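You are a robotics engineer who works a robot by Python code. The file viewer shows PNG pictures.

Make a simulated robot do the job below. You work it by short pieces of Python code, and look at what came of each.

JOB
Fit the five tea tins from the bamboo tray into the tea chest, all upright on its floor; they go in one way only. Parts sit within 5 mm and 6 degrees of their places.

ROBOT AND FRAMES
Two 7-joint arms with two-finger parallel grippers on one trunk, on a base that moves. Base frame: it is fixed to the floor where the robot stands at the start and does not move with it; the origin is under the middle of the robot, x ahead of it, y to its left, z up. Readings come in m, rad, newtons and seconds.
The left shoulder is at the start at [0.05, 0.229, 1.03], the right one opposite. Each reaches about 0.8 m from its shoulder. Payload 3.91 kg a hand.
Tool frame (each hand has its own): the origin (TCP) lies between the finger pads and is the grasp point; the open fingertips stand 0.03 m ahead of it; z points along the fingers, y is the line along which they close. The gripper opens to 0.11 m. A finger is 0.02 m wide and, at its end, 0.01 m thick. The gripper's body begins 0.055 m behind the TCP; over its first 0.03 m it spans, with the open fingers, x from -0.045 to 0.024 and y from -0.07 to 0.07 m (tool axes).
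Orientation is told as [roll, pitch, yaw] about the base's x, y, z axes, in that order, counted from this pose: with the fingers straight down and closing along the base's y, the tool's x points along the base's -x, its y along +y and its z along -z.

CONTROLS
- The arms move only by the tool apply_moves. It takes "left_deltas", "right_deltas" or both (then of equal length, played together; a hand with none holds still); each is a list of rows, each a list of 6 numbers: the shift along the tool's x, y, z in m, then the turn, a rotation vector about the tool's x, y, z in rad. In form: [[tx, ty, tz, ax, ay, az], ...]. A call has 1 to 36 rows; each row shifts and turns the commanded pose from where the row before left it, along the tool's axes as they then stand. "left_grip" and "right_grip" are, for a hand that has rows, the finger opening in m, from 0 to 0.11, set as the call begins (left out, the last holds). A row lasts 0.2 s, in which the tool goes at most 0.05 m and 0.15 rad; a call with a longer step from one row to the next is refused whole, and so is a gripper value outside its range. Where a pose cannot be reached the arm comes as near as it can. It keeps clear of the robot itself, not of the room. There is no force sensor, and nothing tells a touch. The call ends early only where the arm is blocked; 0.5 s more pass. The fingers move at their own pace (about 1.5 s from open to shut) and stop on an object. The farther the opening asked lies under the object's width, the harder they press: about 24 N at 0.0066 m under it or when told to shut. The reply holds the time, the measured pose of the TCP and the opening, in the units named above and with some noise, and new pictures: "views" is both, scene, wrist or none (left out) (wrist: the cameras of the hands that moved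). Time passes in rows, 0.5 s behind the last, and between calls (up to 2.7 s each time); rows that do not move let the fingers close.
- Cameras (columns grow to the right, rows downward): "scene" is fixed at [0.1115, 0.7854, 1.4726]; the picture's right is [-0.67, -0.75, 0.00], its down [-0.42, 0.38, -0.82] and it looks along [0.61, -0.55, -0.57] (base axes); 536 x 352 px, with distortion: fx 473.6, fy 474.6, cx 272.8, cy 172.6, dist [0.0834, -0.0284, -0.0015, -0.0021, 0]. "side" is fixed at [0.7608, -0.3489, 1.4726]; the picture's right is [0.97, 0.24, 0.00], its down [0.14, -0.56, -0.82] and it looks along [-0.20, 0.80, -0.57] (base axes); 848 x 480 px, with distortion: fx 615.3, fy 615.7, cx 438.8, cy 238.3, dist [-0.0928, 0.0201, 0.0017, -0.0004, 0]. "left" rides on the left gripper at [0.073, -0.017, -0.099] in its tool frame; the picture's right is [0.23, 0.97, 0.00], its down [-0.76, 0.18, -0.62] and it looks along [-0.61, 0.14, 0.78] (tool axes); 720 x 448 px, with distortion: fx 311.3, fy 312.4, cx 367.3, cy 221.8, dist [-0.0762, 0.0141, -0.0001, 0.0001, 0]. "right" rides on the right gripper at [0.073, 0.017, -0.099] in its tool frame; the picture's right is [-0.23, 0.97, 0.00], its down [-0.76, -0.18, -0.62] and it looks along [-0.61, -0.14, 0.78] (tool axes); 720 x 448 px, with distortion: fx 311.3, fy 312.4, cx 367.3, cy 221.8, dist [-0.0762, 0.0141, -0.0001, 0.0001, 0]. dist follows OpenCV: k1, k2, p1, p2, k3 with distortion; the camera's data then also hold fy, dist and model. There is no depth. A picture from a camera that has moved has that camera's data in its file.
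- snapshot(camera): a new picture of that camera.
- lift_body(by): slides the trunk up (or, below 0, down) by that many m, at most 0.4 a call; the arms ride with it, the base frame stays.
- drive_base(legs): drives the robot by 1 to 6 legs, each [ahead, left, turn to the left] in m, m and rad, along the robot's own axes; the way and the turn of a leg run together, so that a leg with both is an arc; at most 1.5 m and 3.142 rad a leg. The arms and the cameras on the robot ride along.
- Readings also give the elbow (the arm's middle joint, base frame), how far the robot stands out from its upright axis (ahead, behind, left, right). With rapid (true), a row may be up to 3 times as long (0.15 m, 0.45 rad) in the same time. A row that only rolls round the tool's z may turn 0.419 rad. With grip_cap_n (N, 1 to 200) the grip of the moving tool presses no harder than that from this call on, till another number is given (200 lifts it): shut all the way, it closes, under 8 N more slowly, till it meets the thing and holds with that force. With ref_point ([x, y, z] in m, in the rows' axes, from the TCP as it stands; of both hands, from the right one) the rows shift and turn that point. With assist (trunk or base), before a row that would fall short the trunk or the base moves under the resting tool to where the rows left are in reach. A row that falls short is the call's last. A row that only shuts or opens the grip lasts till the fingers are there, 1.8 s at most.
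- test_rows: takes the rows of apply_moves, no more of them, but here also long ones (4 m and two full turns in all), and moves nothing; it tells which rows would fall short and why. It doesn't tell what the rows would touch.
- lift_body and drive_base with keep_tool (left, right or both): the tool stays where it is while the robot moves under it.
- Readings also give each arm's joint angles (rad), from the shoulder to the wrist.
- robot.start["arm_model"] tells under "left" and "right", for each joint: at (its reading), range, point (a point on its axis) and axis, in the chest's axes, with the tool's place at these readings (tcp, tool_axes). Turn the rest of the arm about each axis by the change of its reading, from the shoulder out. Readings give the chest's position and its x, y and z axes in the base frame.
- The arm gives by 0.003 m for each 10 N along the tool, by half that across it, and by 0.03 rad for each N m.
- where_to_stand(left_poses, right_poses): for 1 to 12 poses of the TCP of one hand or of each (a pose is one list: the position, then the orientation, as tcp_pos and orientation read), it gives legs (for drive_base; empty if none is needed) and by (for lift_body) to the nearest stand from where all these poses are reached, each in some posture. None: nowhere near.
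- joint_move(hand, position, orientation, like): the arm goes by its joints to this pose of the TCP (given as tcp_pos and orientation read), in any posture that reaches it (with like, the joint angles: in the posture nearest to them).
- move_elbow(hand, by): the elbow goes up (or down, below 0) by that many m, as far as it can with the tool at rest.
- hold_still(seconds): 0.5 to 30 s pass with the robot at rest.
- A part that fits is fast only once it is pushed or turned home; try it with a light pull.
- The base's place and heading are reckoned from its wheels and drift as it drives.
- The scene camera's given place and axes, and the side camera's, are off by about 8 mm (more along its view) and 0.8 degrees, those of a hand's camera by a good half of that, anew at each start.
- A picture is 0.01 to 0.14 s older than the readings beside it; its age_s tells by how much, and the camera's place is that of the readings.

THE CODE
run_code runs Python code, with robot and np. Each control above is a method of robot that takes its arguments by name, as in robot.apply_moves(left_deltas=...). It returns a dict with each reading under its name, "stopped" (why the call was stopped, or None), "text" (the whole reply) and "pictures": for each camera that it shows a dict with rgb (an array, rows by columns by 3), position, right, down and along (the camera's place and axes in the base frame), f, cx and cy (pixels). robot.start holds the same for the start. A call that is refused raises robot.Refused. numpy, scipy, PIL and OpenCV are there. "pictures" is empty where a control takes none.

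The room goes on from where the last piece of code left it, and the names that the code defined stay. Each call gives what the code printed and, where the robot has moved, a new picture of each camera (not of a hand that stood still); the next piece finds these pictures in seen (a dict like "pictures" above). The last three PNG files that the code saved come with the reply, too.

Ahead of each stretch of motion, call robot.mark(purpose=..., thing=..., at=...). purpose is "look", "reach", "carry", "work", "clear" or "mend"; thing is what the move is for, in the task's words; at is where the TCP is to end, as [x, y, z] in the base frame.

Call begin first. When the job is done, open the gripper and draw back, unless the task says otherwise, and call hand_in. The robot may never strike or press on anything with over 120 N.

Request:
begin()

```text
The code runs in /workdir/runs/start0.
t: 0.0
left_tcp_pos: [0.3258, 0.4262, 1.0715]
left_orientation: [0.003, -0.003, 0.002]
left_width: 0.11
left_joint angles: [0.169, 2.073, 0.202, 1.799, 2.155, -1.794, 0.305]
left_elbow: [0.0415, 0.5022, 1.1844]
right_tcp_pos: [0.4154, 0.0373, 1.0989]
right_orientation: [-0.001, -0.001, 0.001]
right_width: 0.1098
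right_joint angles: [1.967, 0.03, -1.234, 1.232, -1.281, 2.011, -1.805]
right_elbow: [0.3332, -0.218, 1.156]
trunk travel left (down, up): [-0.25, 0.253]
robot x, y, heading: [0.0038, -0.0013, -0.001]
stands out: [0.46, 0.295, 0.568, 0.295]
chest position: [-0.0001, 0.0002, 1.0296]
chest axes: [[1.0, 0.0, 0.0], [0.0, 1.0, 0.0], [0.0, 0.0, 1.0]]
at 0 s; pictures: scene, right, left, side
```

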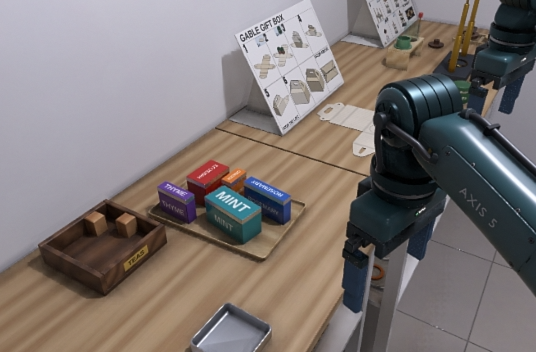

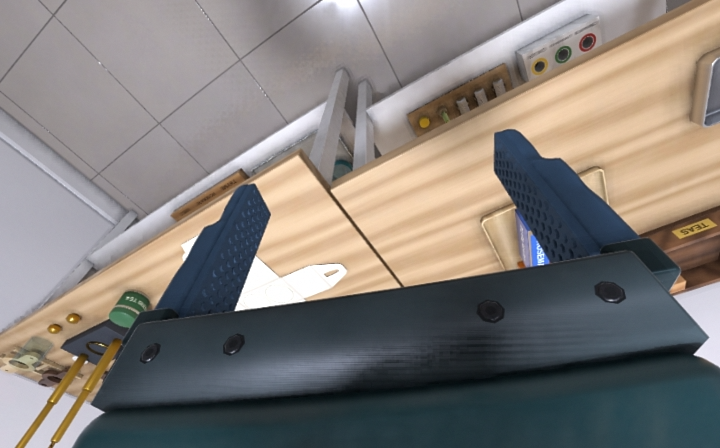

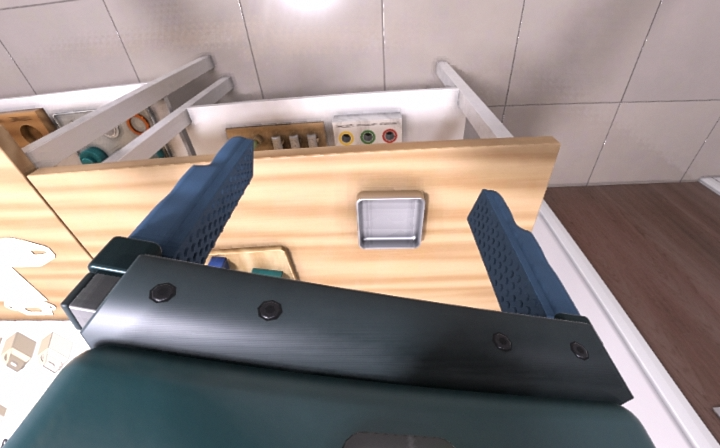

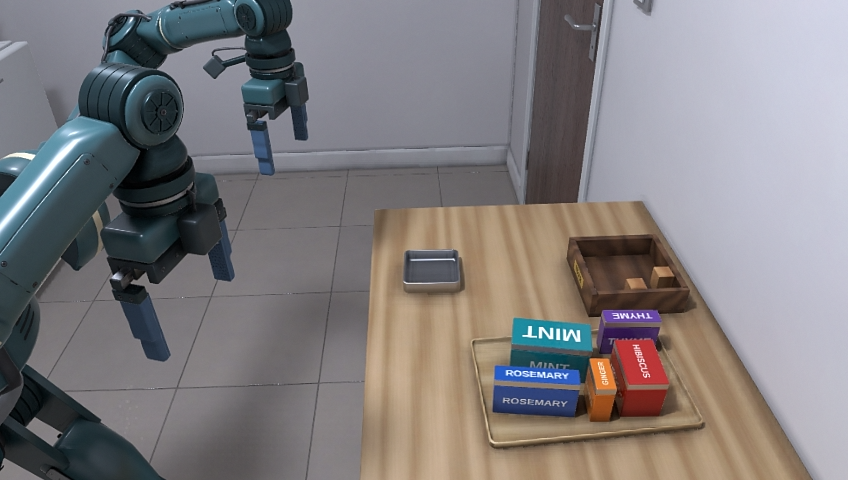

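```python
import cv2, json
from PIL import Image
S=robot.start
print(S.keys())
for k,p in S['pictures'].items():
    print(k,{a:(b if a!='rgb' else b.shape) for a,b in p.items()})
print(S['arm_model'])
def crop(img,box,s,name):
    x0,y0,x1,y1=box
    im=cv2.resize(img[y0:y1,x0:x1],None,fx=s,fy=s,interpolation=cv2.INTER_CUBIC)
    Image.fromarray(im).save(name)
crop(S['pictures']['side']['rgb'],(550,220,710,330),8,'a.png')
crop(S['pictures']['side']['rgb'],(460,295,720,460),5,'b.png')
crop(S['pictures']['scene']['rgb'],(20,145,320,310),5,'c.png')
```

```text
dict_keys(['stopped', 'text', 't', 'left_tcp_pos', 'left_orientation', 'left_width', 'left_joint angles', 'left_elbow', 'right_tcp_pos', 'right_orientation', 'right_width', 'right_joint angles', 'right_elbow', 'trunk travel left (down, up)', 'robot x, y, heading', 'stands out', 'chest position', 'chest axes', 'pictures', 'arm_model'])
scene {'position': array([0.1115, 0.7854, 1.4726]), 'right': array([-0.6668, -0.7452,  0.    ]), 'down': array([-0.4237,  0.3791, -0.8226]), 'along': array([ 0.613 , -0.5486, -0.5686]), 'f': 473.6, 'cx': 272.8, 'cy': 172.6, 'fy': 474.6, 'dist': array([ 0.0834, -0.0284, -0.0015, -0.0021,  0.    ]), 'model': 'radial', 'age_s': 0.047, 'rgb': (352, 536, 3)}
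right {'position': array([0.3414, 0.0552, 1.1981]), 'right': array([2.290e-01, 9.734e-01, 6.000e-04]), 'down': array([ 0.7604, -0.1792,  0.6243]), 'along': array([ 0.6079, -0.1426, -0.7812]), 'f': 311.3, 'cx': 367.3, 'cy': 221.8, 'fy': 312.4, 'dist': array([-0.0762,  0.0141, -0.0001,  0.0001,  0.    ]), 'model': 'radial', 'age_s': 0.024, 'rgb': (448, 720, 3)}
left {'position': array([0.2523, 0.4114, 1.1695]), 'right': array([-2.268e-01,  9.740e-01, -4.000e-04]), 'down': array([0.7606, 0.1774, 0.6246]), 'along': array([ 0.6084,  0.1414, -0.781 ]), 'f': 311.3, 'cx': 367.3, 'cy': 221.8, 'fy': 312.4, 'dist': array([-0.0762,  0.0141, -0.0001,  0.0001,  0.    ]), 'model': 'radial', 'age_s': 0.029, 'rgb': (448, 720, 3)}
side {'position': array([ 0.7608, -0.3489,  1.4726]), 'right': array([0.9712, 0.2382, 0.    ]), 'down': array([ 0.1362, -0.5553, -0.8204]), 'along': array([-0.1954,  0.7968, -0.5718]), 'f': 615.3, 'cx': 438.8, 'cy': 238.3, 'fy': 615.7, 'dist': array([-0.0928,  0.0201,  0.0017, -0.0004,  0.    ]), 'model': 'radial', 'age_s': 0.027, 'rgb': (480, 848, 3)}
{'left': {'at': [0.16877, 2.07328, 0.20316, 1.79891, 2.15531, -1.7942, 0.30613], 'range': [[-1.15192, 2.96706], [-0.40143, 2.56563], [-2.56563, 2.56563], [0.03491, 2.51327], [-2.86234, 2.86234], [-2.00713, 2.00713], [-3.00197, 3.00197]], 'point': [[0.05, 0.1646, 0.0], [0.05, 0.229, 0.0], [0.0425, 0.3105, 0.0442], [0.0436, 0.4987, 0.154], [0.1356, 0.4872, 0.1861], [0.3253, 0.4275, 0.2315], [0.3253, 0.4276, 0.1765]], 'axis': [[0.0, -1.0, 0.0], [0.9858, 0.0, 0.1679], [0.0809, -0.8764, -0.4748], [0.343, 0.4717, -0.8123], [-0.9299, 0.2929, -0.2225], [-0.3001, -0.9539, -0.0014], [-0.0013, -0.001, 1.0]], 'slides': [False, False, False, False, False, False, False], 'tcp': [0.3255, 0.4277, 0.0415], 'tool_axes': [[-1.0, -0.0012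, -0.0013], [-0.0012, 1.0, 0.001], [0.0013, 0.001, -1.0]]}, 'right': {'at': [1.96664, 0.02932, -1.23325, 1.2329, -1.28125, 2.00992, -1.80397], 'range': [[-1.15192, 2.96706], [-0.40143, 2.56563], [-2.56563, 2.56563], [0.03491, 2.51327], [-2.86234, 2.86234], [-2.00713, 2.00713], [-3.00197, 3.00197]], 'point': [[0.05, -0.1646, 0.0], [0.05, -0.229, 0.0], [0.1358, -0.2317, 0.0358], [0.3339, -0.2192, 0.1258], [0.372, -0.1415, 0.1719], [0.4147, 0.038, 0.2588], [0.4148, 0.038, 0.2038]], 'axis': [[0.0, -1.0, 0.0], [0.3856, 0.0, -0.9226], [0.9223, -0.0293, 0.3855], [-0.3728, -0.331, 0.8669], [0.2094, 0.8801, 0.4261], [-0.9728, 0.2317, -0.0006], [0.0008, 0.0008, -1.0]], 'slides': [False, False, False, False, False, False, False], 'tcp': [0.4149, 0.0382, 0.0688], 'tool_axes': [[-1.0, 0.0007, -0.0008], [0.0007, 1.0, 0.0008], [0.0008, 0.0008, -1.0]]}}
at 0 s; pictures: a.png, b.png, c.png
```

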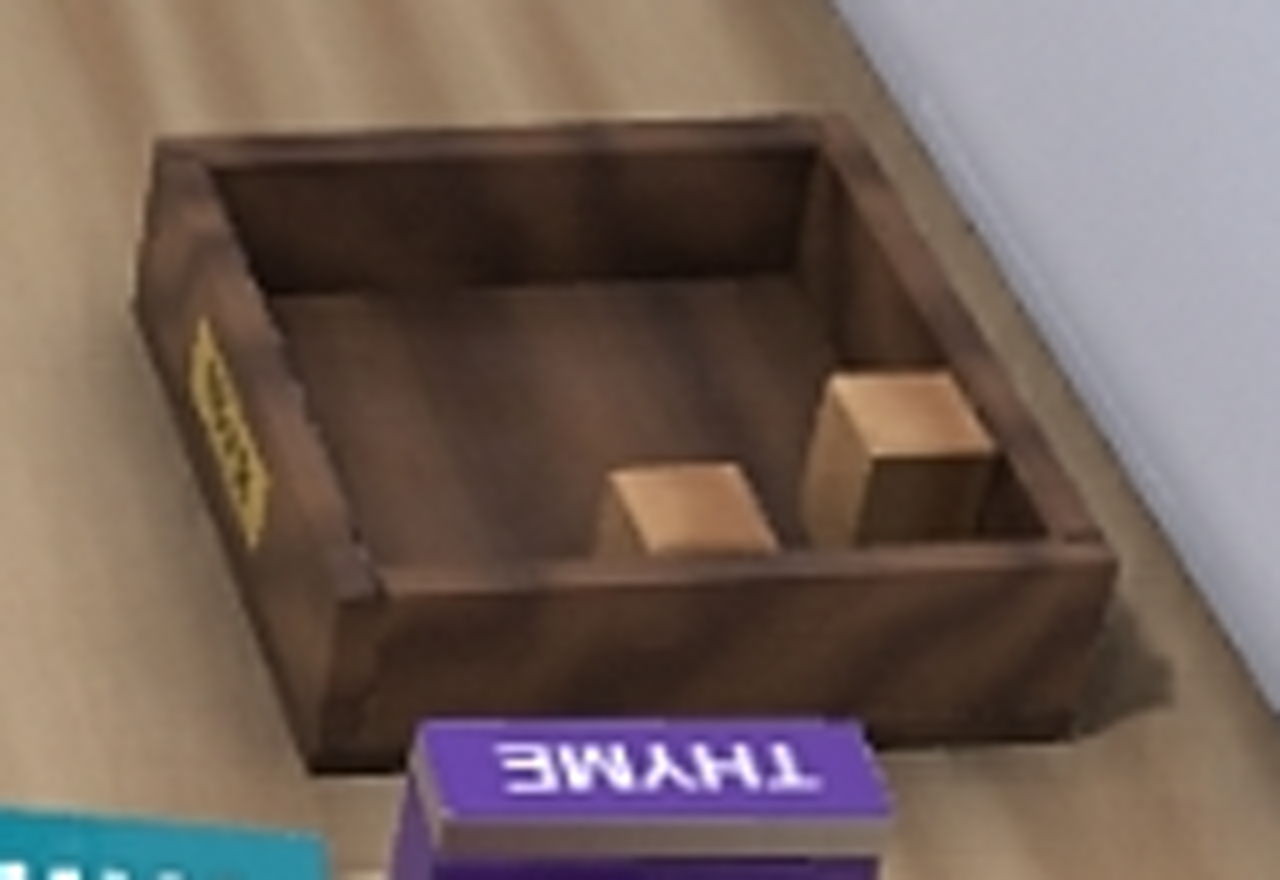

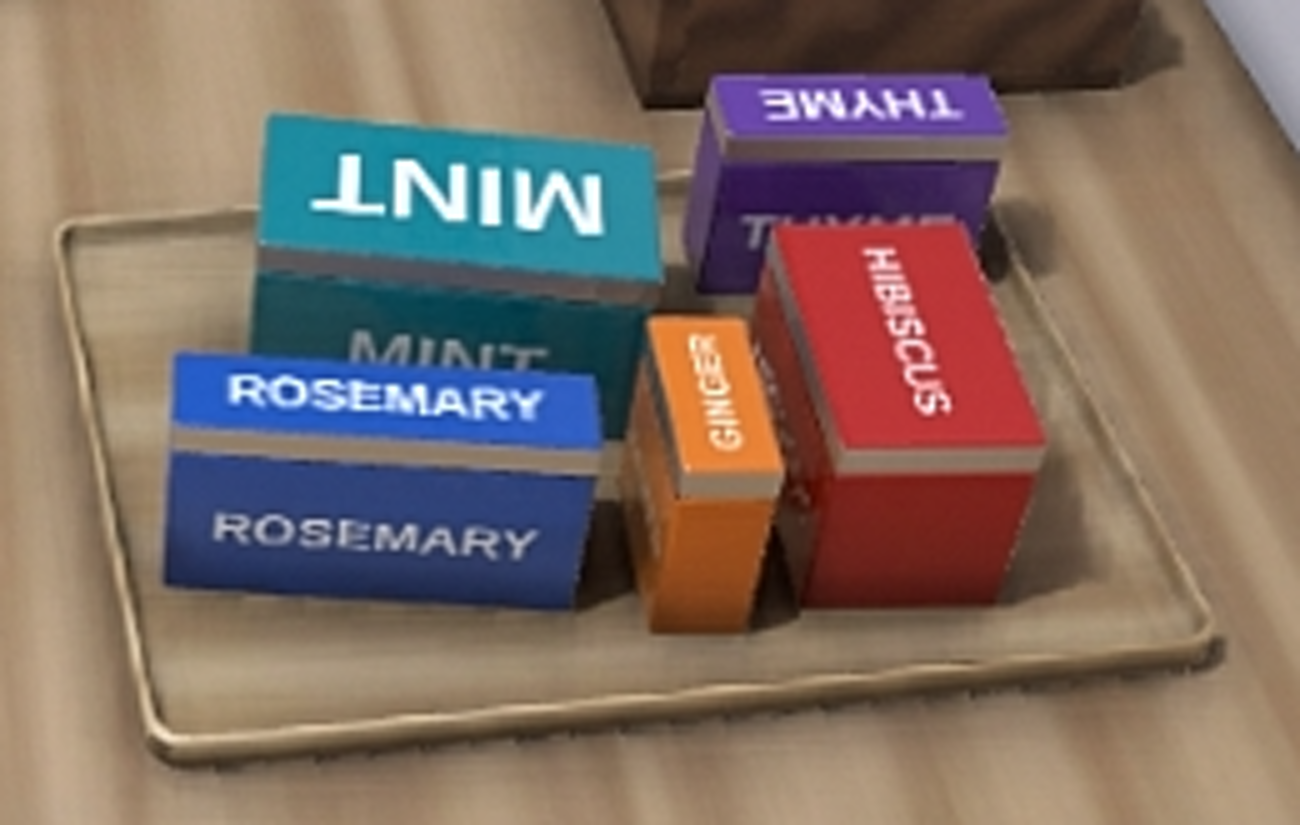

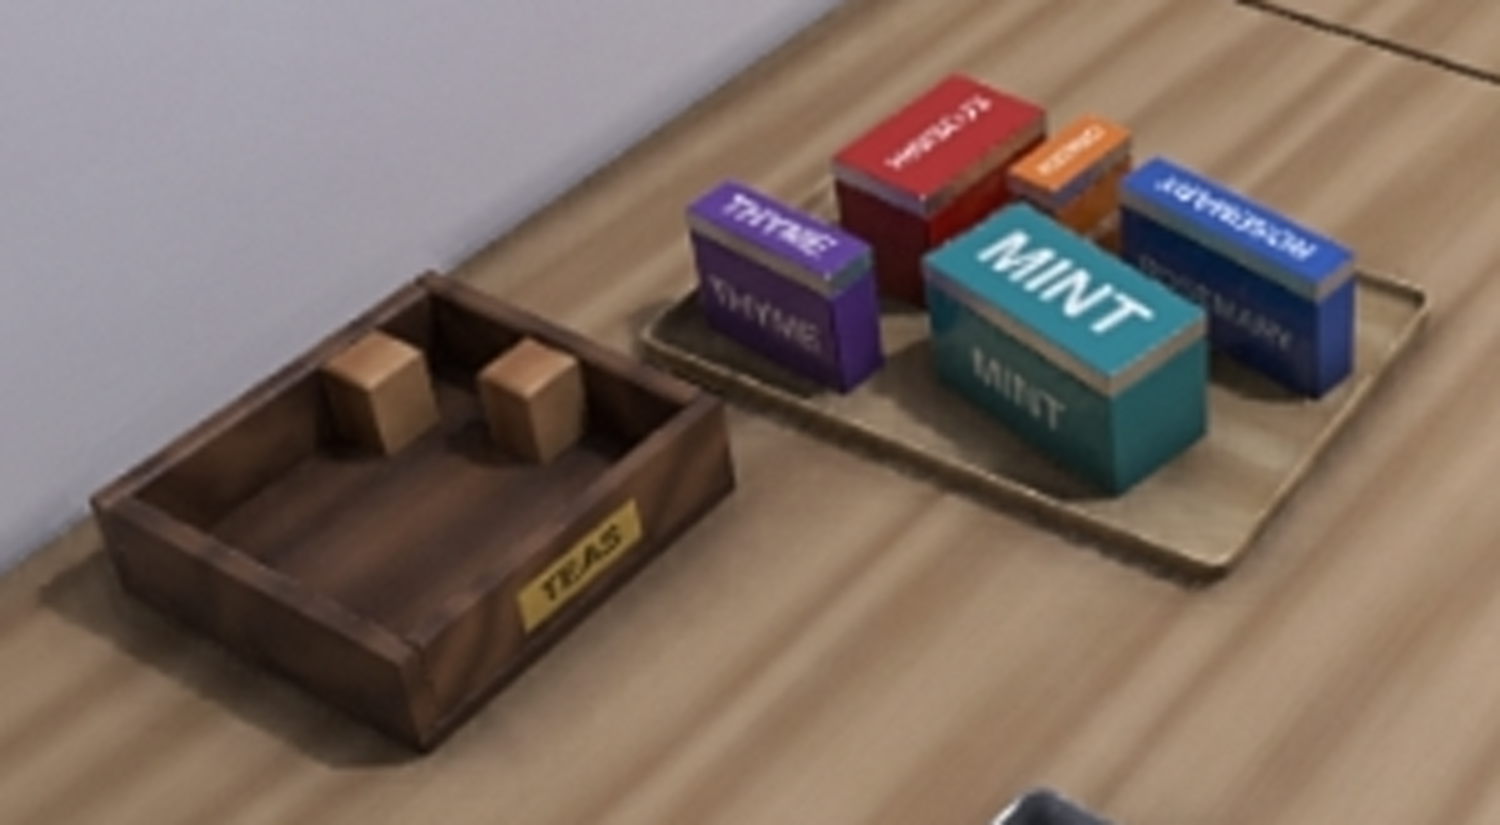

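```python
def avg(cam,n=8):
    ps=[robot.snapshot(camera=cam)['pictures'][cam] for _ in range(n)]
    p=dict(ps[-1]); p['rgb']=np.clip(np.mean([q['rgb'].astype(float) for q in ps],0),0,255).astype(np.uint8)
    return p
P0={c:avg(c) for c in ['scene','side','left','right']}
def Kof(p): return np.array([[p['f'],0,p['cx']],[0,p['fy'],p['cy']],[0,0,1.]])
def Rof(p):
    R=np.array([p['right'],p['down'],p['along']],float)
    u,s,vt=np.linalg.svd(R); return u@vt
def ray(p,uv):
    n=cv2.undistortPointsIter(np.array([[uv]],float),Kof(p),np.array(p['dist'],float),None,None,(3,50,1e-10))[0,0]
    d=Rof(p).T@np.array([n[0],n[1],1]); return d/np.linalg.norm(d)
def proj(p,X):
    X=np.atleast_2d(np.array(X,float)); c=(X-p['position'])@Rof(p).T
    x=c[:,0]/c[:,2]; y=c[:,1]/c[:,2]; r2=x*x+y*y; k1,k2,p1,p2,k3=p['dist']
    f=1+k1*r2+k2*r2*r2+k3*r2**3
    xd=x*f+2*p1*x*y+p2*(r2+2*x*x); yd=y*f+p1*(r2+2*y*y)+2*p2*x*y
    return np.c_[p['f']*xd+p['cx'],p['fy']*yd+p['cy']]
def onz(p,uv,z):
    d=ray(p,uv); return p['position']+d*(z-p['position'][2])/d[2]
def tri(obs):
    A=np.zeros((3,3));b=np.zeros(3)
    for p,uv in obs:
        d=ray(p,uv);M=np.eye(3)-np.outer(d,d);A+=M;b+=M@p['position']
    X=np.linalg.solve(A,b)
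    return X,[np.round(proj(p,X)[0]-uv,1) for p,uv in obs]
def ca(x,y): return ((x+.5)/8+550-.5,(y+.5)/8+220-.5)
def cb(x,y): return ((x+.5)/5+460-.5,(y+.5)/5+295-.5)
def cc(x,y): return ((x+.5)/5+20-.5,(y+.5)/5+145-.5)
pts={'chest x-y+':(ca(157,140),cc(412,652)),'chest x+y+':(ca(840,113),cc(90,500)),'chest x+y-':(ca(1116,558),cc(430,268)),'chest x-y-':(ca(337,602),cc(725,400)),
'chestb x-y+':(ca(133,305),cc(425,752)),'chestb x-y-':(ca(308,773),cc(736,487)),
'mint x-y+':(cb(268,113),cc(1110,378)),'mint x+y+':(cb(655,147),cc(922,256)),'mint x+y-':(cb(663,282),cc(1020,202)),'mint x-y-':(cb(257,243),cc(1207,313)),
'thy x-y+':(cb(712,75),cc(831,278)),'thy x+y+':(cb(988,75),cc(686,207)),'thy x+y-':(cb(1009,135),cc(728,180)),'thy x-y-':(cb(726,137),cc(873,247)),
'hib x-y+':(cb(773,226),cc(922,200)),'hib x+y+':(cb(966,223),cc(832,160)),'hib x+y-':(cb(1047,443),cc(957,72)),'hib x-y-':(cb(840,449),cc(1047,108)),
'gin x-y+':(cb(648,317),cc(1056,194)),'gin x+y+':(cb(747,319),cc(1009,172)),'gin x+y-':(cb(783,470),cc(1088,113)),'gin x-y-':(cb(682,470),cc(1132,130)),
'ros x-y+':(cb(175,351),cc(1316,285)),'ros x+y+':(cb(596,375),cc(1118,183)),'ros x+y-':(cb(603,449),cc(1157,156)),'ros x-y-':(cb(172,423),cc(1356,255)),
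'rosb x-y-':(cb(164,584),cc(1355,370)),
'b1 x-y+':(ca(610,468),cc(524,397)),'b1 x+y+':(ca(735,463),cc(478,372)),
'b2 x-y+':(ca(832,376),cc(368,389)),'b2 x+y+':(ca(948,372),cc(325,365)),'b2 x+y-':(ca(995,452),cc(380,330)),'b2 x-y-':(ca(872,457),cc(424,352))}
for k,(a,b) in pts.items():
    X,e=tri([(P0['side'],a),(P0['scene'],b)]); print(k,np.round(X,4),e)
Image.fromarray(cv2.resize(P0['left']['rgb'],None,fx=2,fy=2,interpolation=cv2.INTER_CUBIC)).save('a.png')
Image.fromarray(cv2.resize(P0['scene']['rgb'],None,fx=3,fy=3,interpolation=cv2.INTER_CUBIC)).save('b.png')
Image.fromarray(cv2.resize(P0['side']['rgb'],None,fx=2,fy=2,interpolation=cv2.INTER_CUBIC)).save('c.png')
```

```text
chest x-y+ [0.7722 0.6096 0.8275] [array([-0.6,  0.5]), array([-0.7, -0.5])]
chest x+y+ [0.93   0.6637 0.8258] [array([-0.2,  0.2]), array([-0.2, -0.1])]
chest x+y- [0.9786 0.5033 0.8283] [array([-0.5,  0.4]), array([-0.4, -0.3])]
chest x-y- [0.8195 0.4534 0.8258] [array([-0.9,  0.6]), array([-0.7, -0.5])]
chestb x-y+ [0.7727 0.6142 0.7773] [array([-0.4,  0.3]), array([-0.4, -0.3])]
chestb x-y- [0.8201 0.4549 0.778 ] [array([-0.9,  0.6]), array([-0.7, -0.5])]
mint x-y+ [0.7034 0.3435 0.8488] [array([-1.6,  0.9]), array([-1.1, -0.7])]
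mint x+y+ [0.8182 0.3541 0.8505] [array([-1.1,  0.7]), array([-0.7, -0.5])]
mint x+y- [0.8227 0.2985 0.8499] [array([-1.3,  0.9]), array([-0.8, -0.6])]
mint x-y- [0.7082 0.2877 0.8495] [array([-1.6,  0.9]), array([-1.1, -0.6])]
thy x-y+ [0.8334 0.391  0.8496] [array([-1.5,  1. ]), array([-1. , -0.8])]
thy x+y+ [0.9173 0.4105 0.8503] [array([-1.1,  0.8]), array([-0.7, -0.6])]
thy x+y- [0.923  0.3855 0.8495] [array([-0.8,  0.6]), array([-0.5, -0.4])]
thy x-y- [0.8391 0.3651 0.8491] [array([-1. ,  0.7]), array([-0.7, -0.5])]
hib x-y+ [0.8533 0.3296 0.8493] [array([-1.1,  0.7]), array([-0.7, -0.5])]
hib x+y+ [0.9075 0.3421 0.8495] [array([-1.7,  1.3]), array([-1. , -0.9])]
hib x+y- [0.926  0.2586 0.8519] [array([-1.6,  1.1]), array([-0.8, -0.7])]
hib x-y- [0.8719 0.2452 0.8515] [array([-1.1,  0.7]), array([-0.6, -0.5])]
gin x-y+ [0.8183 0.2829 0.8498] [array([-2. ,  1.3]), array([-1.2, -0.8])]
gin x+y+ [0.8456 0.2884 0.85  ] [array([-1.9,  1.2]), array([-1.1, -0.8])]
gin x+y- [0.8565 0.2336 0.8517] [array([-1.6,  1. ]), array([-0.9, -0.6])]
gin x-y- [0.8306 0.2276 0.8521] [array([-1.3,  0.8]), array([-0.7, -0.5])]
ros x-y+ [0.6921 0.2409 0.8493] [array([-2.,  1.]), array([-1.3, -0.7])]
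ros x+y+ [0.8055 0.2574 0.8503] [array([-1.9,  1.2]), array([-1.1, -0.8])]
ros x+y- [0.8093 0.231  0.8506] [array([-1.8,  1. ]), array([-1. , -0.6])]
ros x-y- [0.6956 0.2142 0.8499] [array([-2.2,  1. ]), array([-1.3, -0.7])]
rosb x-y- [0.6963 0.2134 0.7847] [array([-2.7,  1.2]), array([-1.6, -0.8])]
b1 x-y+ [0.8753 0.513  0.8256] [array([-0.4,  0.3]), array([-0.3, -0.3])]
b1 x+y+ [0.9014 0.5198 0.8265] [array([-0.4,  0.3]), array([-0.3, -0.3])]
b2 x-y+ [0.9232 0.5574 0.8254] [array([-0.5,  0.4]), array([-0.4, -0.4])]
b2 x+y+ [0.9483 0.564  0.8262] [array([-0.5,  0.4]), array([-0.4, -0.3])]
b2 x+y- [0.9564 0.5372 0.8258] [array([-0.7,  0.6]), array([-0.6, -0.5])]
b2 x-y- [0.9304 0.5299 0.8254] [array([-0.6,  0.5]), array([-0.5, -0.4])]
at 0 s; pictures: a.png, b.png, c.png
```

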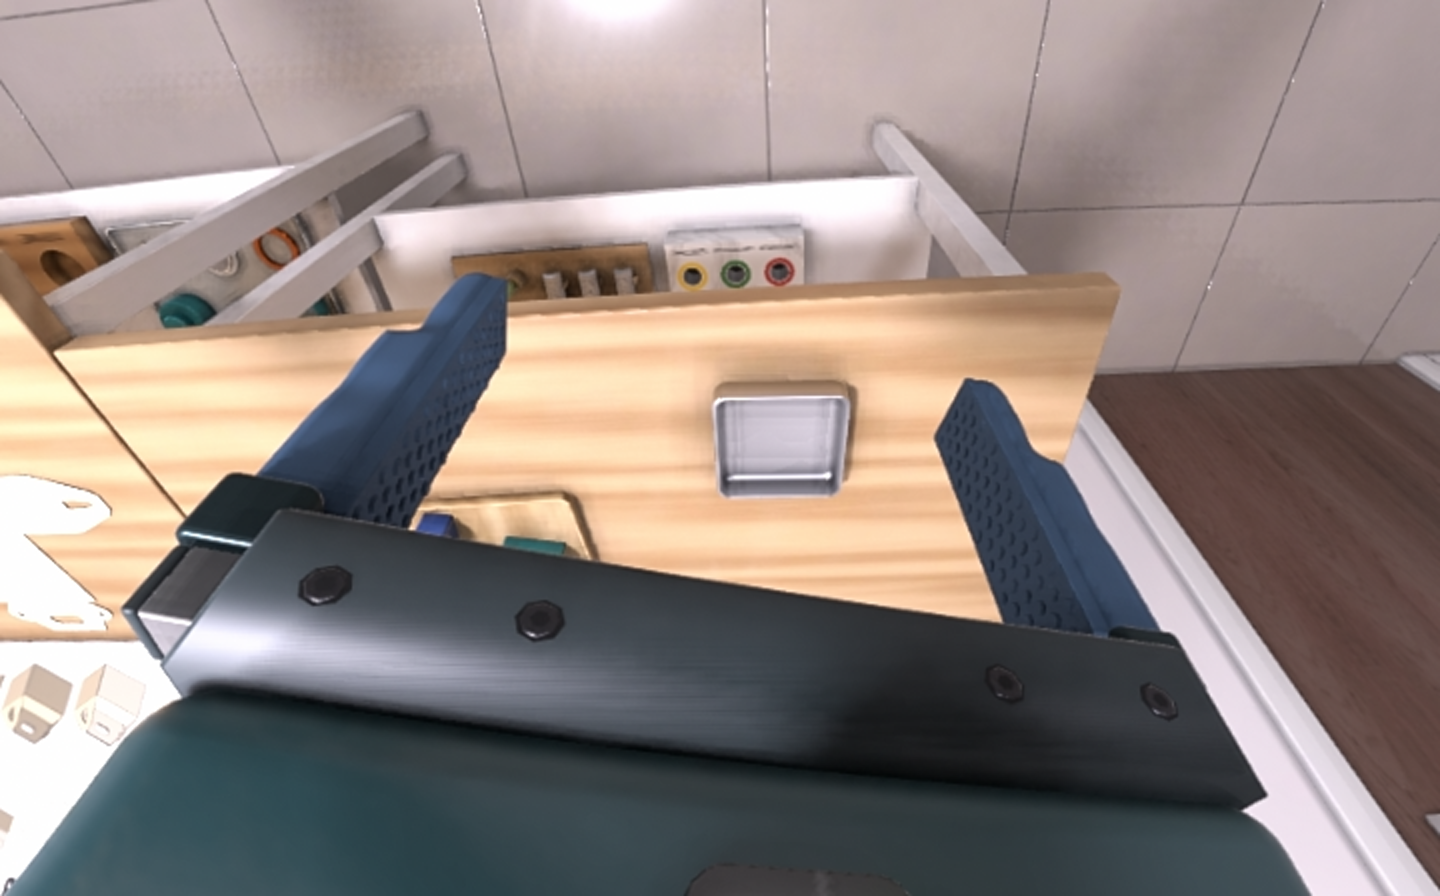

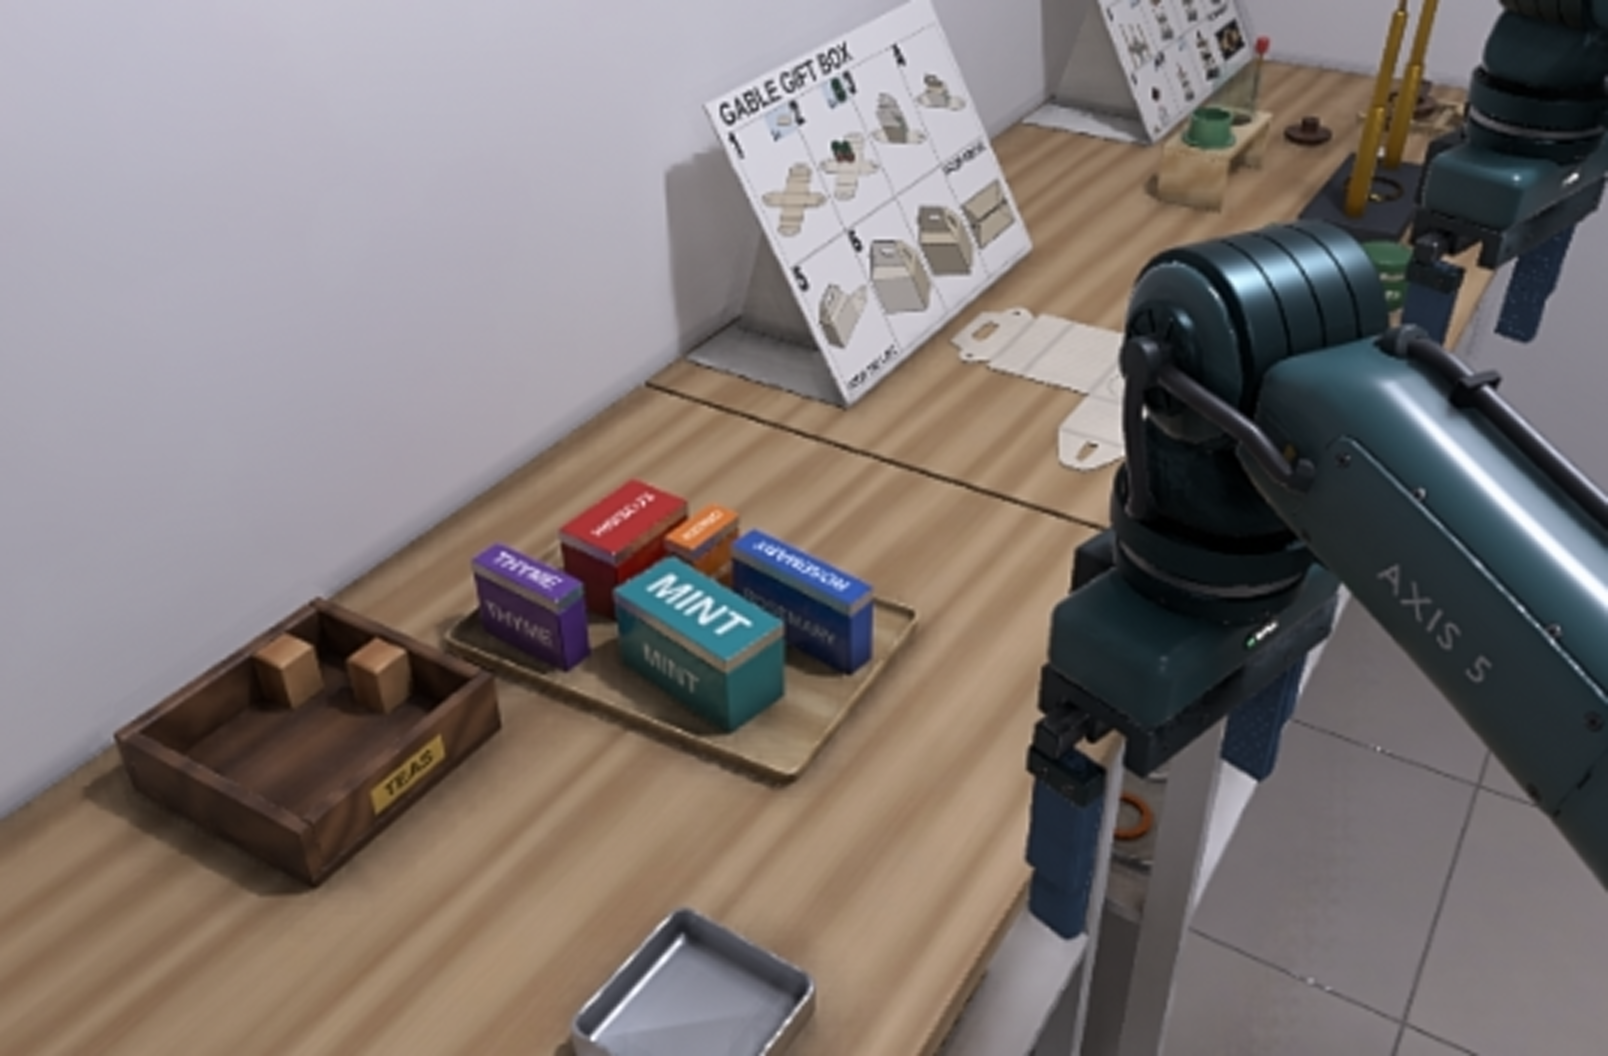

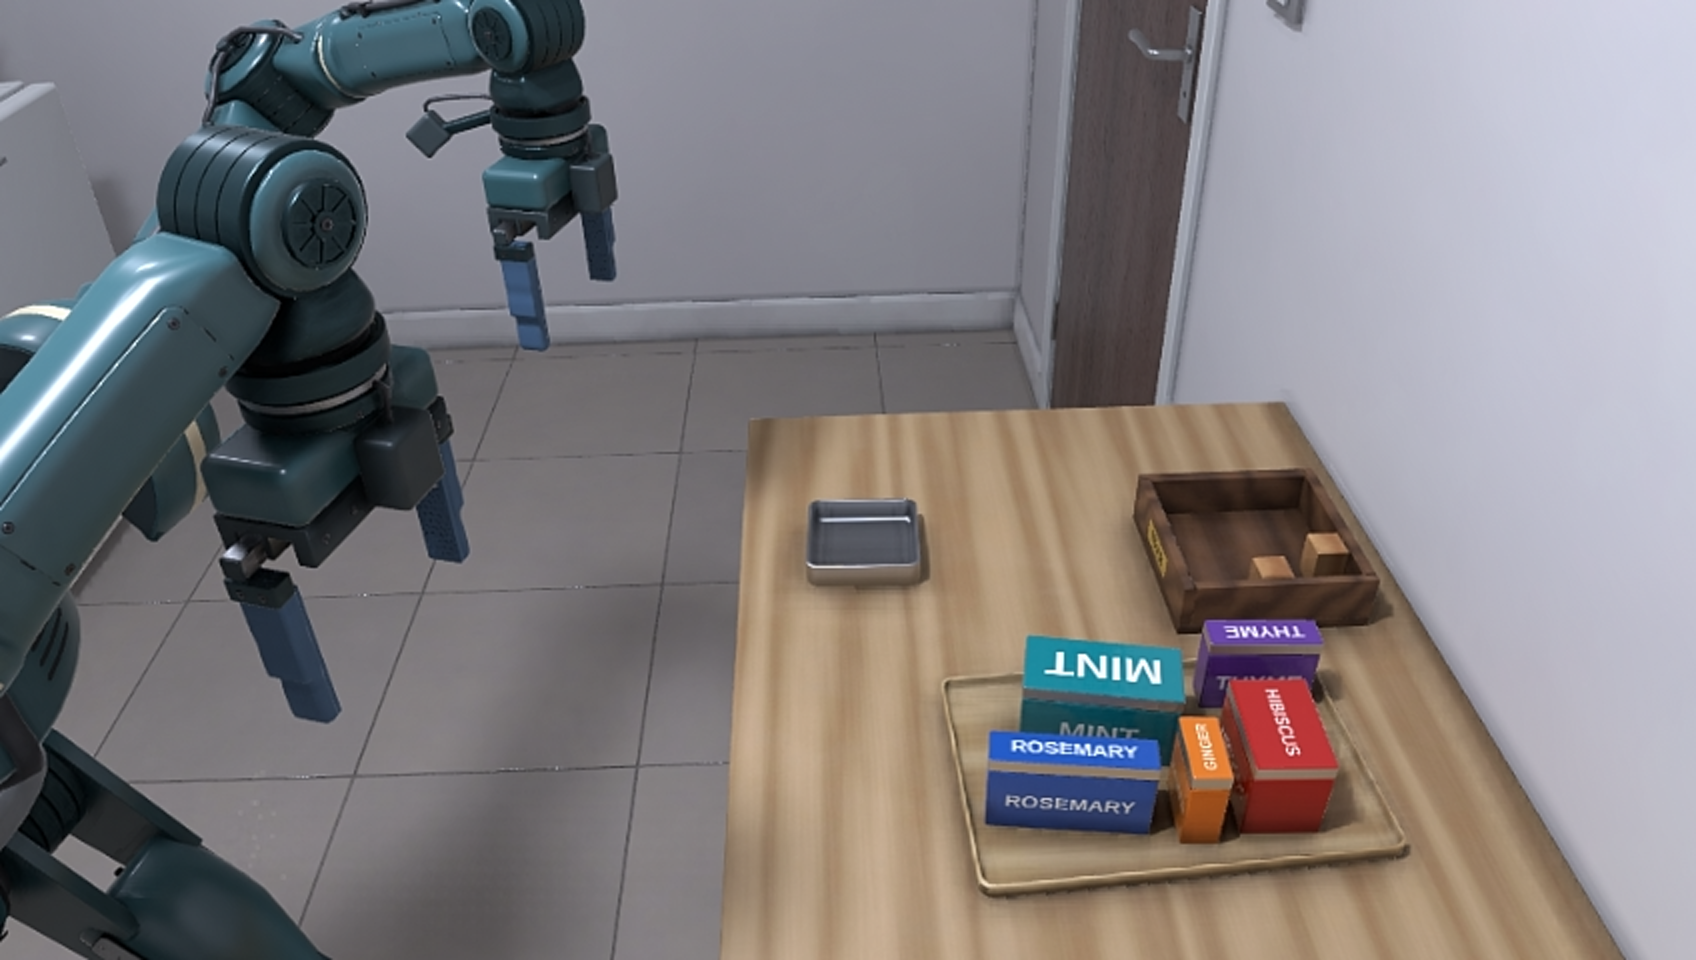

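```python
sd=P0['side'];sc=P0['scene']
for uv in [(375,210),(361,470),(642,201),(810,478)]: print('table',onz(sd,uv,0.7775))
print('floor corner',[ (z,np.round(onz(sd,ca(797,272),z),4)) for z in (0.78,0.785,0.79)], onz(sd,ca(820,150),0.8265))
print('pan',onz(sd,(404,292),0.7775),onz(sd,(460,250),0.80))
# packing
pieces={'M':(4,2),'H':(3,2),'R':(4,1),'T':(3,1),'G':(2,1)}
def solve(free,left,cur,out):
    if not left: out.append(dict(cur));return
    k=left[0]
    for w,h in {pieces[k],pieces[k][::-1]}:
        for i in range(6-w):
            for j in range(6-h):
                c={(i+a,j+b) for a in range(w) for b in range(h)}
                if c<=free: solve(free-c,left[1:],cur+[(k,(i,j,w,h))],out)
out=[];solve({(i,j) for i in range(5) for j in range(5)}-{(2,0),(4,1)},list(pieces),[],out);print(out)
d=np.radians
poses=[[0.75,0.236,0.86,0,0,d(8)],[0.75,0.236,0.96,0,0,d(8)],[0.845,0.61,0.96,0,0,d(17)],[0.885,0.31,0.96,0,0,d(102)],[0.885,0.31,0.86,0,0,d(102)],[0.885,0.58,0.86,0,0,d(107)],[0.72,0.317,0.86,0,0,d(5)],[0.935,0.525,0.86,0,0,d(107)],[0.922,0.603,0.86,0,0,d(17)],[0.922,0.603,0.96,0,0,d(17)],[0.838,0.258,0.86,0,0,d(11)]]
r=robot.where_to_stand(left_poses=poses);print(r['text'])
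```

```text
table [0.36703154 0.68935682 0.7775    ]
table [0.55025205 0.08708195 0.7775    ]
table [0.92150947 0.8649505  0.7775    ]
table [1.12455116 0.20498107 0.7775    ]
floor corner [(0.78, array([0.929 , 0.6632, 0.78  ])), (0.785, array([0.9278, 0.6559, 0.785 ])), (0.79, array([0.9266, 0.6486, 0.79  ]))] [0.92481836 0.64623519 0.8265    ]
pan [0.50313447 0.44504811 0.7775    ] [0.57832046 0.5608281  0.8       ]
[{'M': (0, 0, 2, 4), 'H': (2, 1, 2, 3), 'R': (0, 4, 4, 1), 'T': (4, 2, 1, 3), 'G': (3, 0, 2, 1)}]
legs: [[0.225, 0.225, 0.0], [0.0, 0.0, -1.047]]
by: 0.0
at 0 s; pictures: scene, side
```

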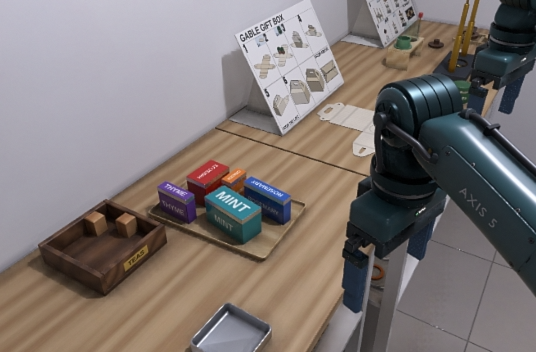

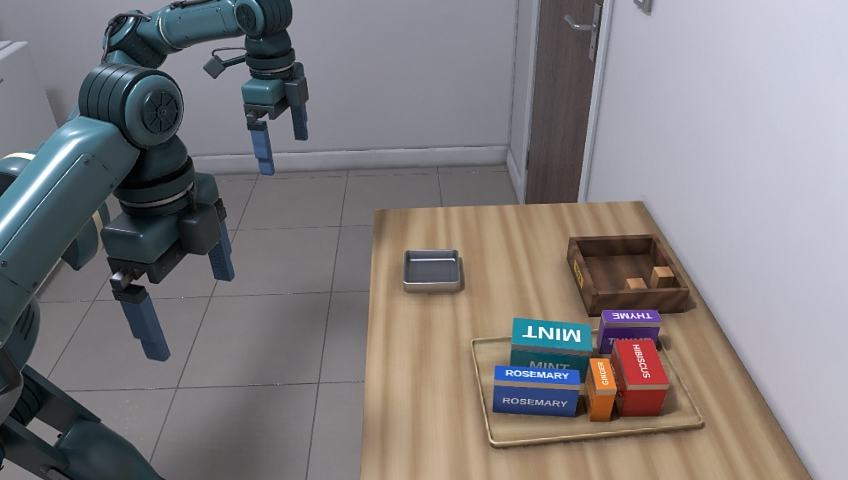

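```python
L=P0['left'];Rr=P0['right']
n=np.array([0.957,0.291,0]);m=np.array([-0.291,0.957,0])
def nm(X): return np.round([X@n,X@m,X[2]],3)
print('table edge L',nm(onz(L,(559,144),0.7775)),nm(onz(L,(28,175),0.7775)))
for uv in [(442,62),(207,56),(228,77)]: print('leg',nm(onz(L,uv,0)))
for uv in [(340,68),(364,80)]: print('legR',nm(onz(Rr,uv,0)))
for z in (0.15,0.2,0.25,0.3,0.35,0.4): print(z,'shelf',nm(onz(L,(459,88),z)),nm(onz(L,(189,108),z)))
from scipy.spatial.transform import Rotation as Rot
from scipy.optimize import least_squares, minimize
AM=S['arm_model']['left']
def fk(q,am=AM):
    Rm=np.eye(3);t=np.zeros(3);pts=[]
    for i in range(7):
        a=np.array(am['axis'][i]);a=a/np.linalg.norm(a);p=np.array(am['point'][i])
        pts.append(Rm@p+t)
        Ri=Rot.from_rotvec(a*(q[i]-am['at'][i])).as_matrix()
        t=t+Rm@(p-Ri@p);Rm=Rm@Ri
    return Rm@np.array(am['tcp'])+t,Rm@np.array(am['tool_axes']).T,np.array(pts)
for q4 in (0.035,0.2,0.4,0.6,0.8,1.0,1.4,1.8,2.2,2.5):
    q=np.array(AM['at']);q[3]=q4;p,Rm,pts=fk(q);print(q4,round(np.linalg.norm(pts[5]-pts[1]),3))
Image.fromarray(cv2.resize(Rr['rgb'],None,fx=2,fy=2,interpolation=cv2.INTER_CUBIC)).save('a.png')
```

```text
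table edge L [0.555 0.573 0.777] [ 0.547 -0.22   0.778]
leg [0.605 0.564 0.   ]
leg [ 0.524 -0.25   0.   ]
leg [ 0.599 -0.198  0.   ]
legR [ 0.514 -0.258  0.   ]
legR [ 0.593 -0.205  0.   ]
0.15 shelf [0.654 0.592 0.15 ] [ 0.652 -0.296  0.15 ]
0.2 shelf [0.639 0.579 0.2  ] [ 0.638 -0.266  0.2  ]
0.25 shelf [0.625 0.565 0.25 ] [ 0.624 -0.235  0.25 ]
0.3 shelf [0.611 0.552 0.3  ] [ 0.609 -0.205  0.3  ]
0.35 shelf [0.596 0.539 0.35 ] [ 0.595 -0.175  0.35 ]
0.4 shelf [0.582 0.525 0.4  ] [ 0.581 -0.145  0.4  ]
0.035 0.611
0.2 0.611
0.4 0.606
0.6 0.595
0.8 0.577
1.0 0.555
1.4 0.492
1.8 0.411
2.2 0.312
2.5 0.23
at 0 s; pictures: a.png
```

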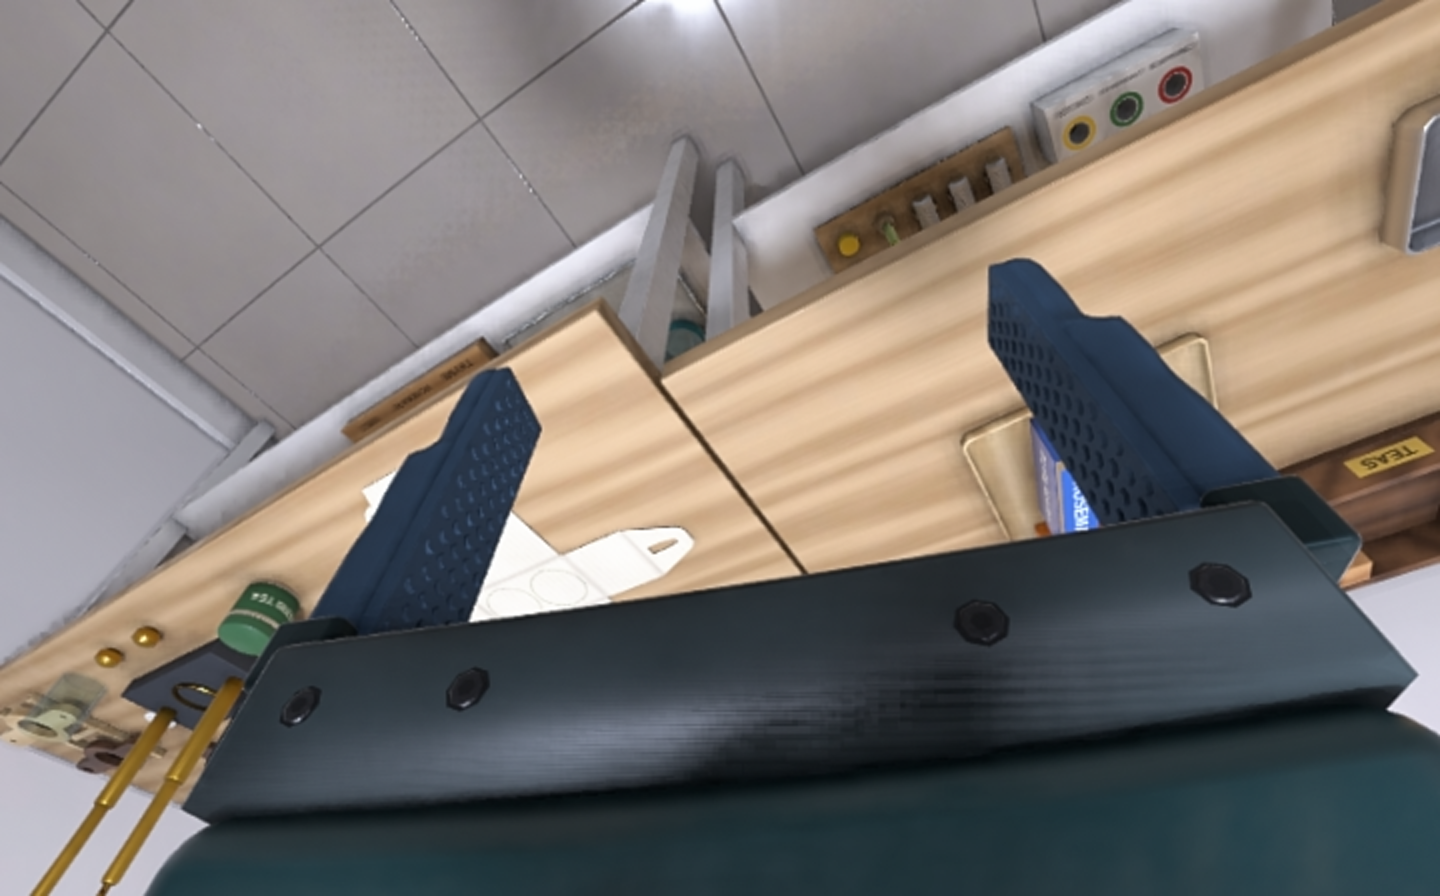

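```python
R0=np.diag([-1.,1,-1])
def Rtool(o): return Rot.from_euler('xyz',o).as_matrix()@R0
lo=np.array(AM['range'])[:,0];hi=np.array(AM['range'])[:,1]
def ik(p,Rm,q0):
    def f(q):
        pp,RR,_=fk(q);return np.r_[(pp-p)*100,Rot.from_matrix(RR@Rm.T).as_rotvec()*30,(q-q0)*0.05]
    r=least_squares(f,np.clip(q0,lo+.021,hi-.021),bounds=(lo+.02,hi-.02));return r.x,np.linalg.norm(r.fun[:3])*10
seq=[[0.75,0.236,0.96,8],[0.75,0.236,0.86,8],[0.845,0.61,0.95,17],[0.845,0.61,0.86,17],[0.885,0.31,0.86,102],[0.885,0.58,0.95,107],[0.72,0.317,0.86,5],[0.85,0.49,0.86,107],[0.935,0.525,0.95,107],[0.922,0.603,0.95,17],[0.922,0.603,0.86,17]]
for nb,mb,h in [(0.27,0.22,-55),(0.275,0.25,-45)]:
    b=nb*n+mb*m;Rb=Rot.from_euler('z',d(h)).as_matrix();c=b+[0,0,1.03];q=np.array(AM['at']);print(b,h)
    for s in seq:
        q,e=ik(Rb.T@(np.array(s[:3])-c),Rb.T@Rtool([0,0,d(s[3])]),q)
        print(s,np.round(q,2),round(e,1),np.round(Rb@fk(q)[2][3]+c,2))
```

```text
[0.19437 0.28911 0.     ] -55
[0.75, 0.236, 0.96, 8] [-0.02  2.15 -0.01  1.9   2.12 -1.37  1.37] 0.0 [0.64 0.51 1.2 ]
[0.75, 0.236, 0.86, 8] [-0.19  2.06 -0.07  1.98  1.93 -1.14  1.46] 0.0 [0.66 0.5  1.17]
[0.845, 0.61, 0.95, 17] [ 0.67  2.29 -1.19  1.33  2.2  -1.38  0.36] 0.0 [0.55 0.61 1.18]
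[0.845, 0.61, 0.86, 17] [ 0.72  2.2  -1.38  1.4   2.17 -1.17  0.38] 0.0 [0.56 0.62 1.16]
[0.885, 0.31, 0.86, 102] [-0.52  2.46 -0.52  1.47  2.84 -0.89  2.13] 0.0 [0.65 0.39 1.22]
[0.885, 0.58, 0.95, 107] [ 0.01  2.34 -1.19  1.2   2.84 -1.2   1.65] 0.0 [0.61 0.51 1.23]
[0.72, 0.317, 0.86, 5] [ 0.07  2.38 -0.59  2.19  2.15 -0.82  1.14] 0.0 [0.59 0.51 1.25]
[0.85, 0.49, 0.86, 107] [-0.01  2.34 -1.04  1.6   2.66 -0.86  1.96] 0.0 [0.61 0.5  1.23]
[0.935, 0.525, 0.95, 107] [-0.13  2.21 -0.88  0.99  2.71 -1.31  1.81] 0.0 [0.64 0.5  1.2 ]
[0.922, 0.603, 0.95, 17] [ 0.22  2.09 -0.99  0.88  2.43 -1.42  0.18] 0.0 [0.63 0.55 1.17]
[0.922, 0.603, 0.86, 17] [ 0.25  1.99 -1.12  0.97  2.44 -1.22  0.2 ] 0.0 [0.64 0.56 1.14]
[0.190425 0.319275 0.      ] -45
[0.75, 0.236, 0.96, 8] [-0.47  2.49  0.29  1.69  2.37 -1.21  1.25] 0.0 [0.61 0.48 1.24]
[0.75, 0.236, 0.86, 8] [-0.65  2.48  0.24  1.76  2.27 -0.95  1.31] 0.0 [0.64 0.46 1.21]
[0.845, 0.61, 0.95, 17] [ 0.15  2.25 -0.77  1.37  2.39 -1.27  0.42] 0.0 [0.55 0.63 1.21]
[0.845, 0.61, 0.86, 17] [ 0.11  2.13 -0.85  1.43  2.32 -1.07  0.46] 0.0 [0.58 0.64 1.18]
[0.885, 0.31, 0.86, 102] [-0.8   2.55 -0.08  1.26  2.74 -1.01  2.29] 0.0 [0.65 0.43 1.19]
[0.885, 0.58, 0.95, 107] [-0.22  2.32 -0.68  1.2   2.68 -1.23  1.87] 0.0 [0.6  0.57 1.22]
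[0.72, 0.317, 0.86, 5] [-0.36  2.4  -0.05  2.03  2.21 -0.86  1.22] 0.0 [0.61 0.52 1.24]
[0.85, 0.49, 0.86, 107] [-0.36  2.37 -0.57  1.54  2.66 -0.89  2.11] 0.0 [0.61 0.54 1.23]
[0.935, 0.525, 0.95, 107] [-0.54  2.3  -0.41  0.92  2.74 -1.33  1.9 ] 0.0 [0.64 0.53 1.19]
[0.922, 0.603, 0.95, 17] [-0.29  2.1  -0.38  0.89  2.41 -1.43  0.31] 0.0 [0.62 0.59 1.17]
[0.922, 0.603, 0.86, 17] [-0.38  1.99 -0.37  0.98  2.37 -1.24  0.35] 0.0 [0.63 0.6  1.13]
at 0 s; pictures: none, as the robot has not moved
```

```python
robot.mark(purpose="reach",thing="rosemary tea tin",at=[0.75,0.236,0.86])
r=robot.drive_base(legs=[[0.036,0.3586,-0.96]]);print(r['text'])
```

```text
t: 3.8
left_tcp_pos: [0.7334, 0.2791, 1.0715]
left_orientation: [0.001, -0.001, -0.959]
left_width: 0.11
left_joint angles: [0.169, 2.073, 0.202, 1.799, 2.155, -1.794, 0.305]
left_elbow: [0.6304, 0.5482, 1.1832]
right_tcp_pos: [0.467, -0.0186, 1.0986]
right_orientation: [0.002, -0.002, -0.961]
right_width: 0.1098
right_joint angles: [1.967, 0.03, -1.234, 1.232, -1.281, 2.011, -1.805]
right_elbow: [0.207, -0.1031, 1.1568]
trunk travel left (down, up): [-0.25, 0.253]
robot x, y, heading: [0.1928, 0.3, -0.96]
stands out: [0.46, 0.295, 0.568, 0.295]
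chest position: [0.1971, 0.2992, 1.0297]
chest axes: [[0.5743, -0.8187, 0.0002], [0.8187, 0.5743, 0.0002], [-0.0003, 0.0, 1.0]]
at 4 s; pictures: scene, right, left, side
```

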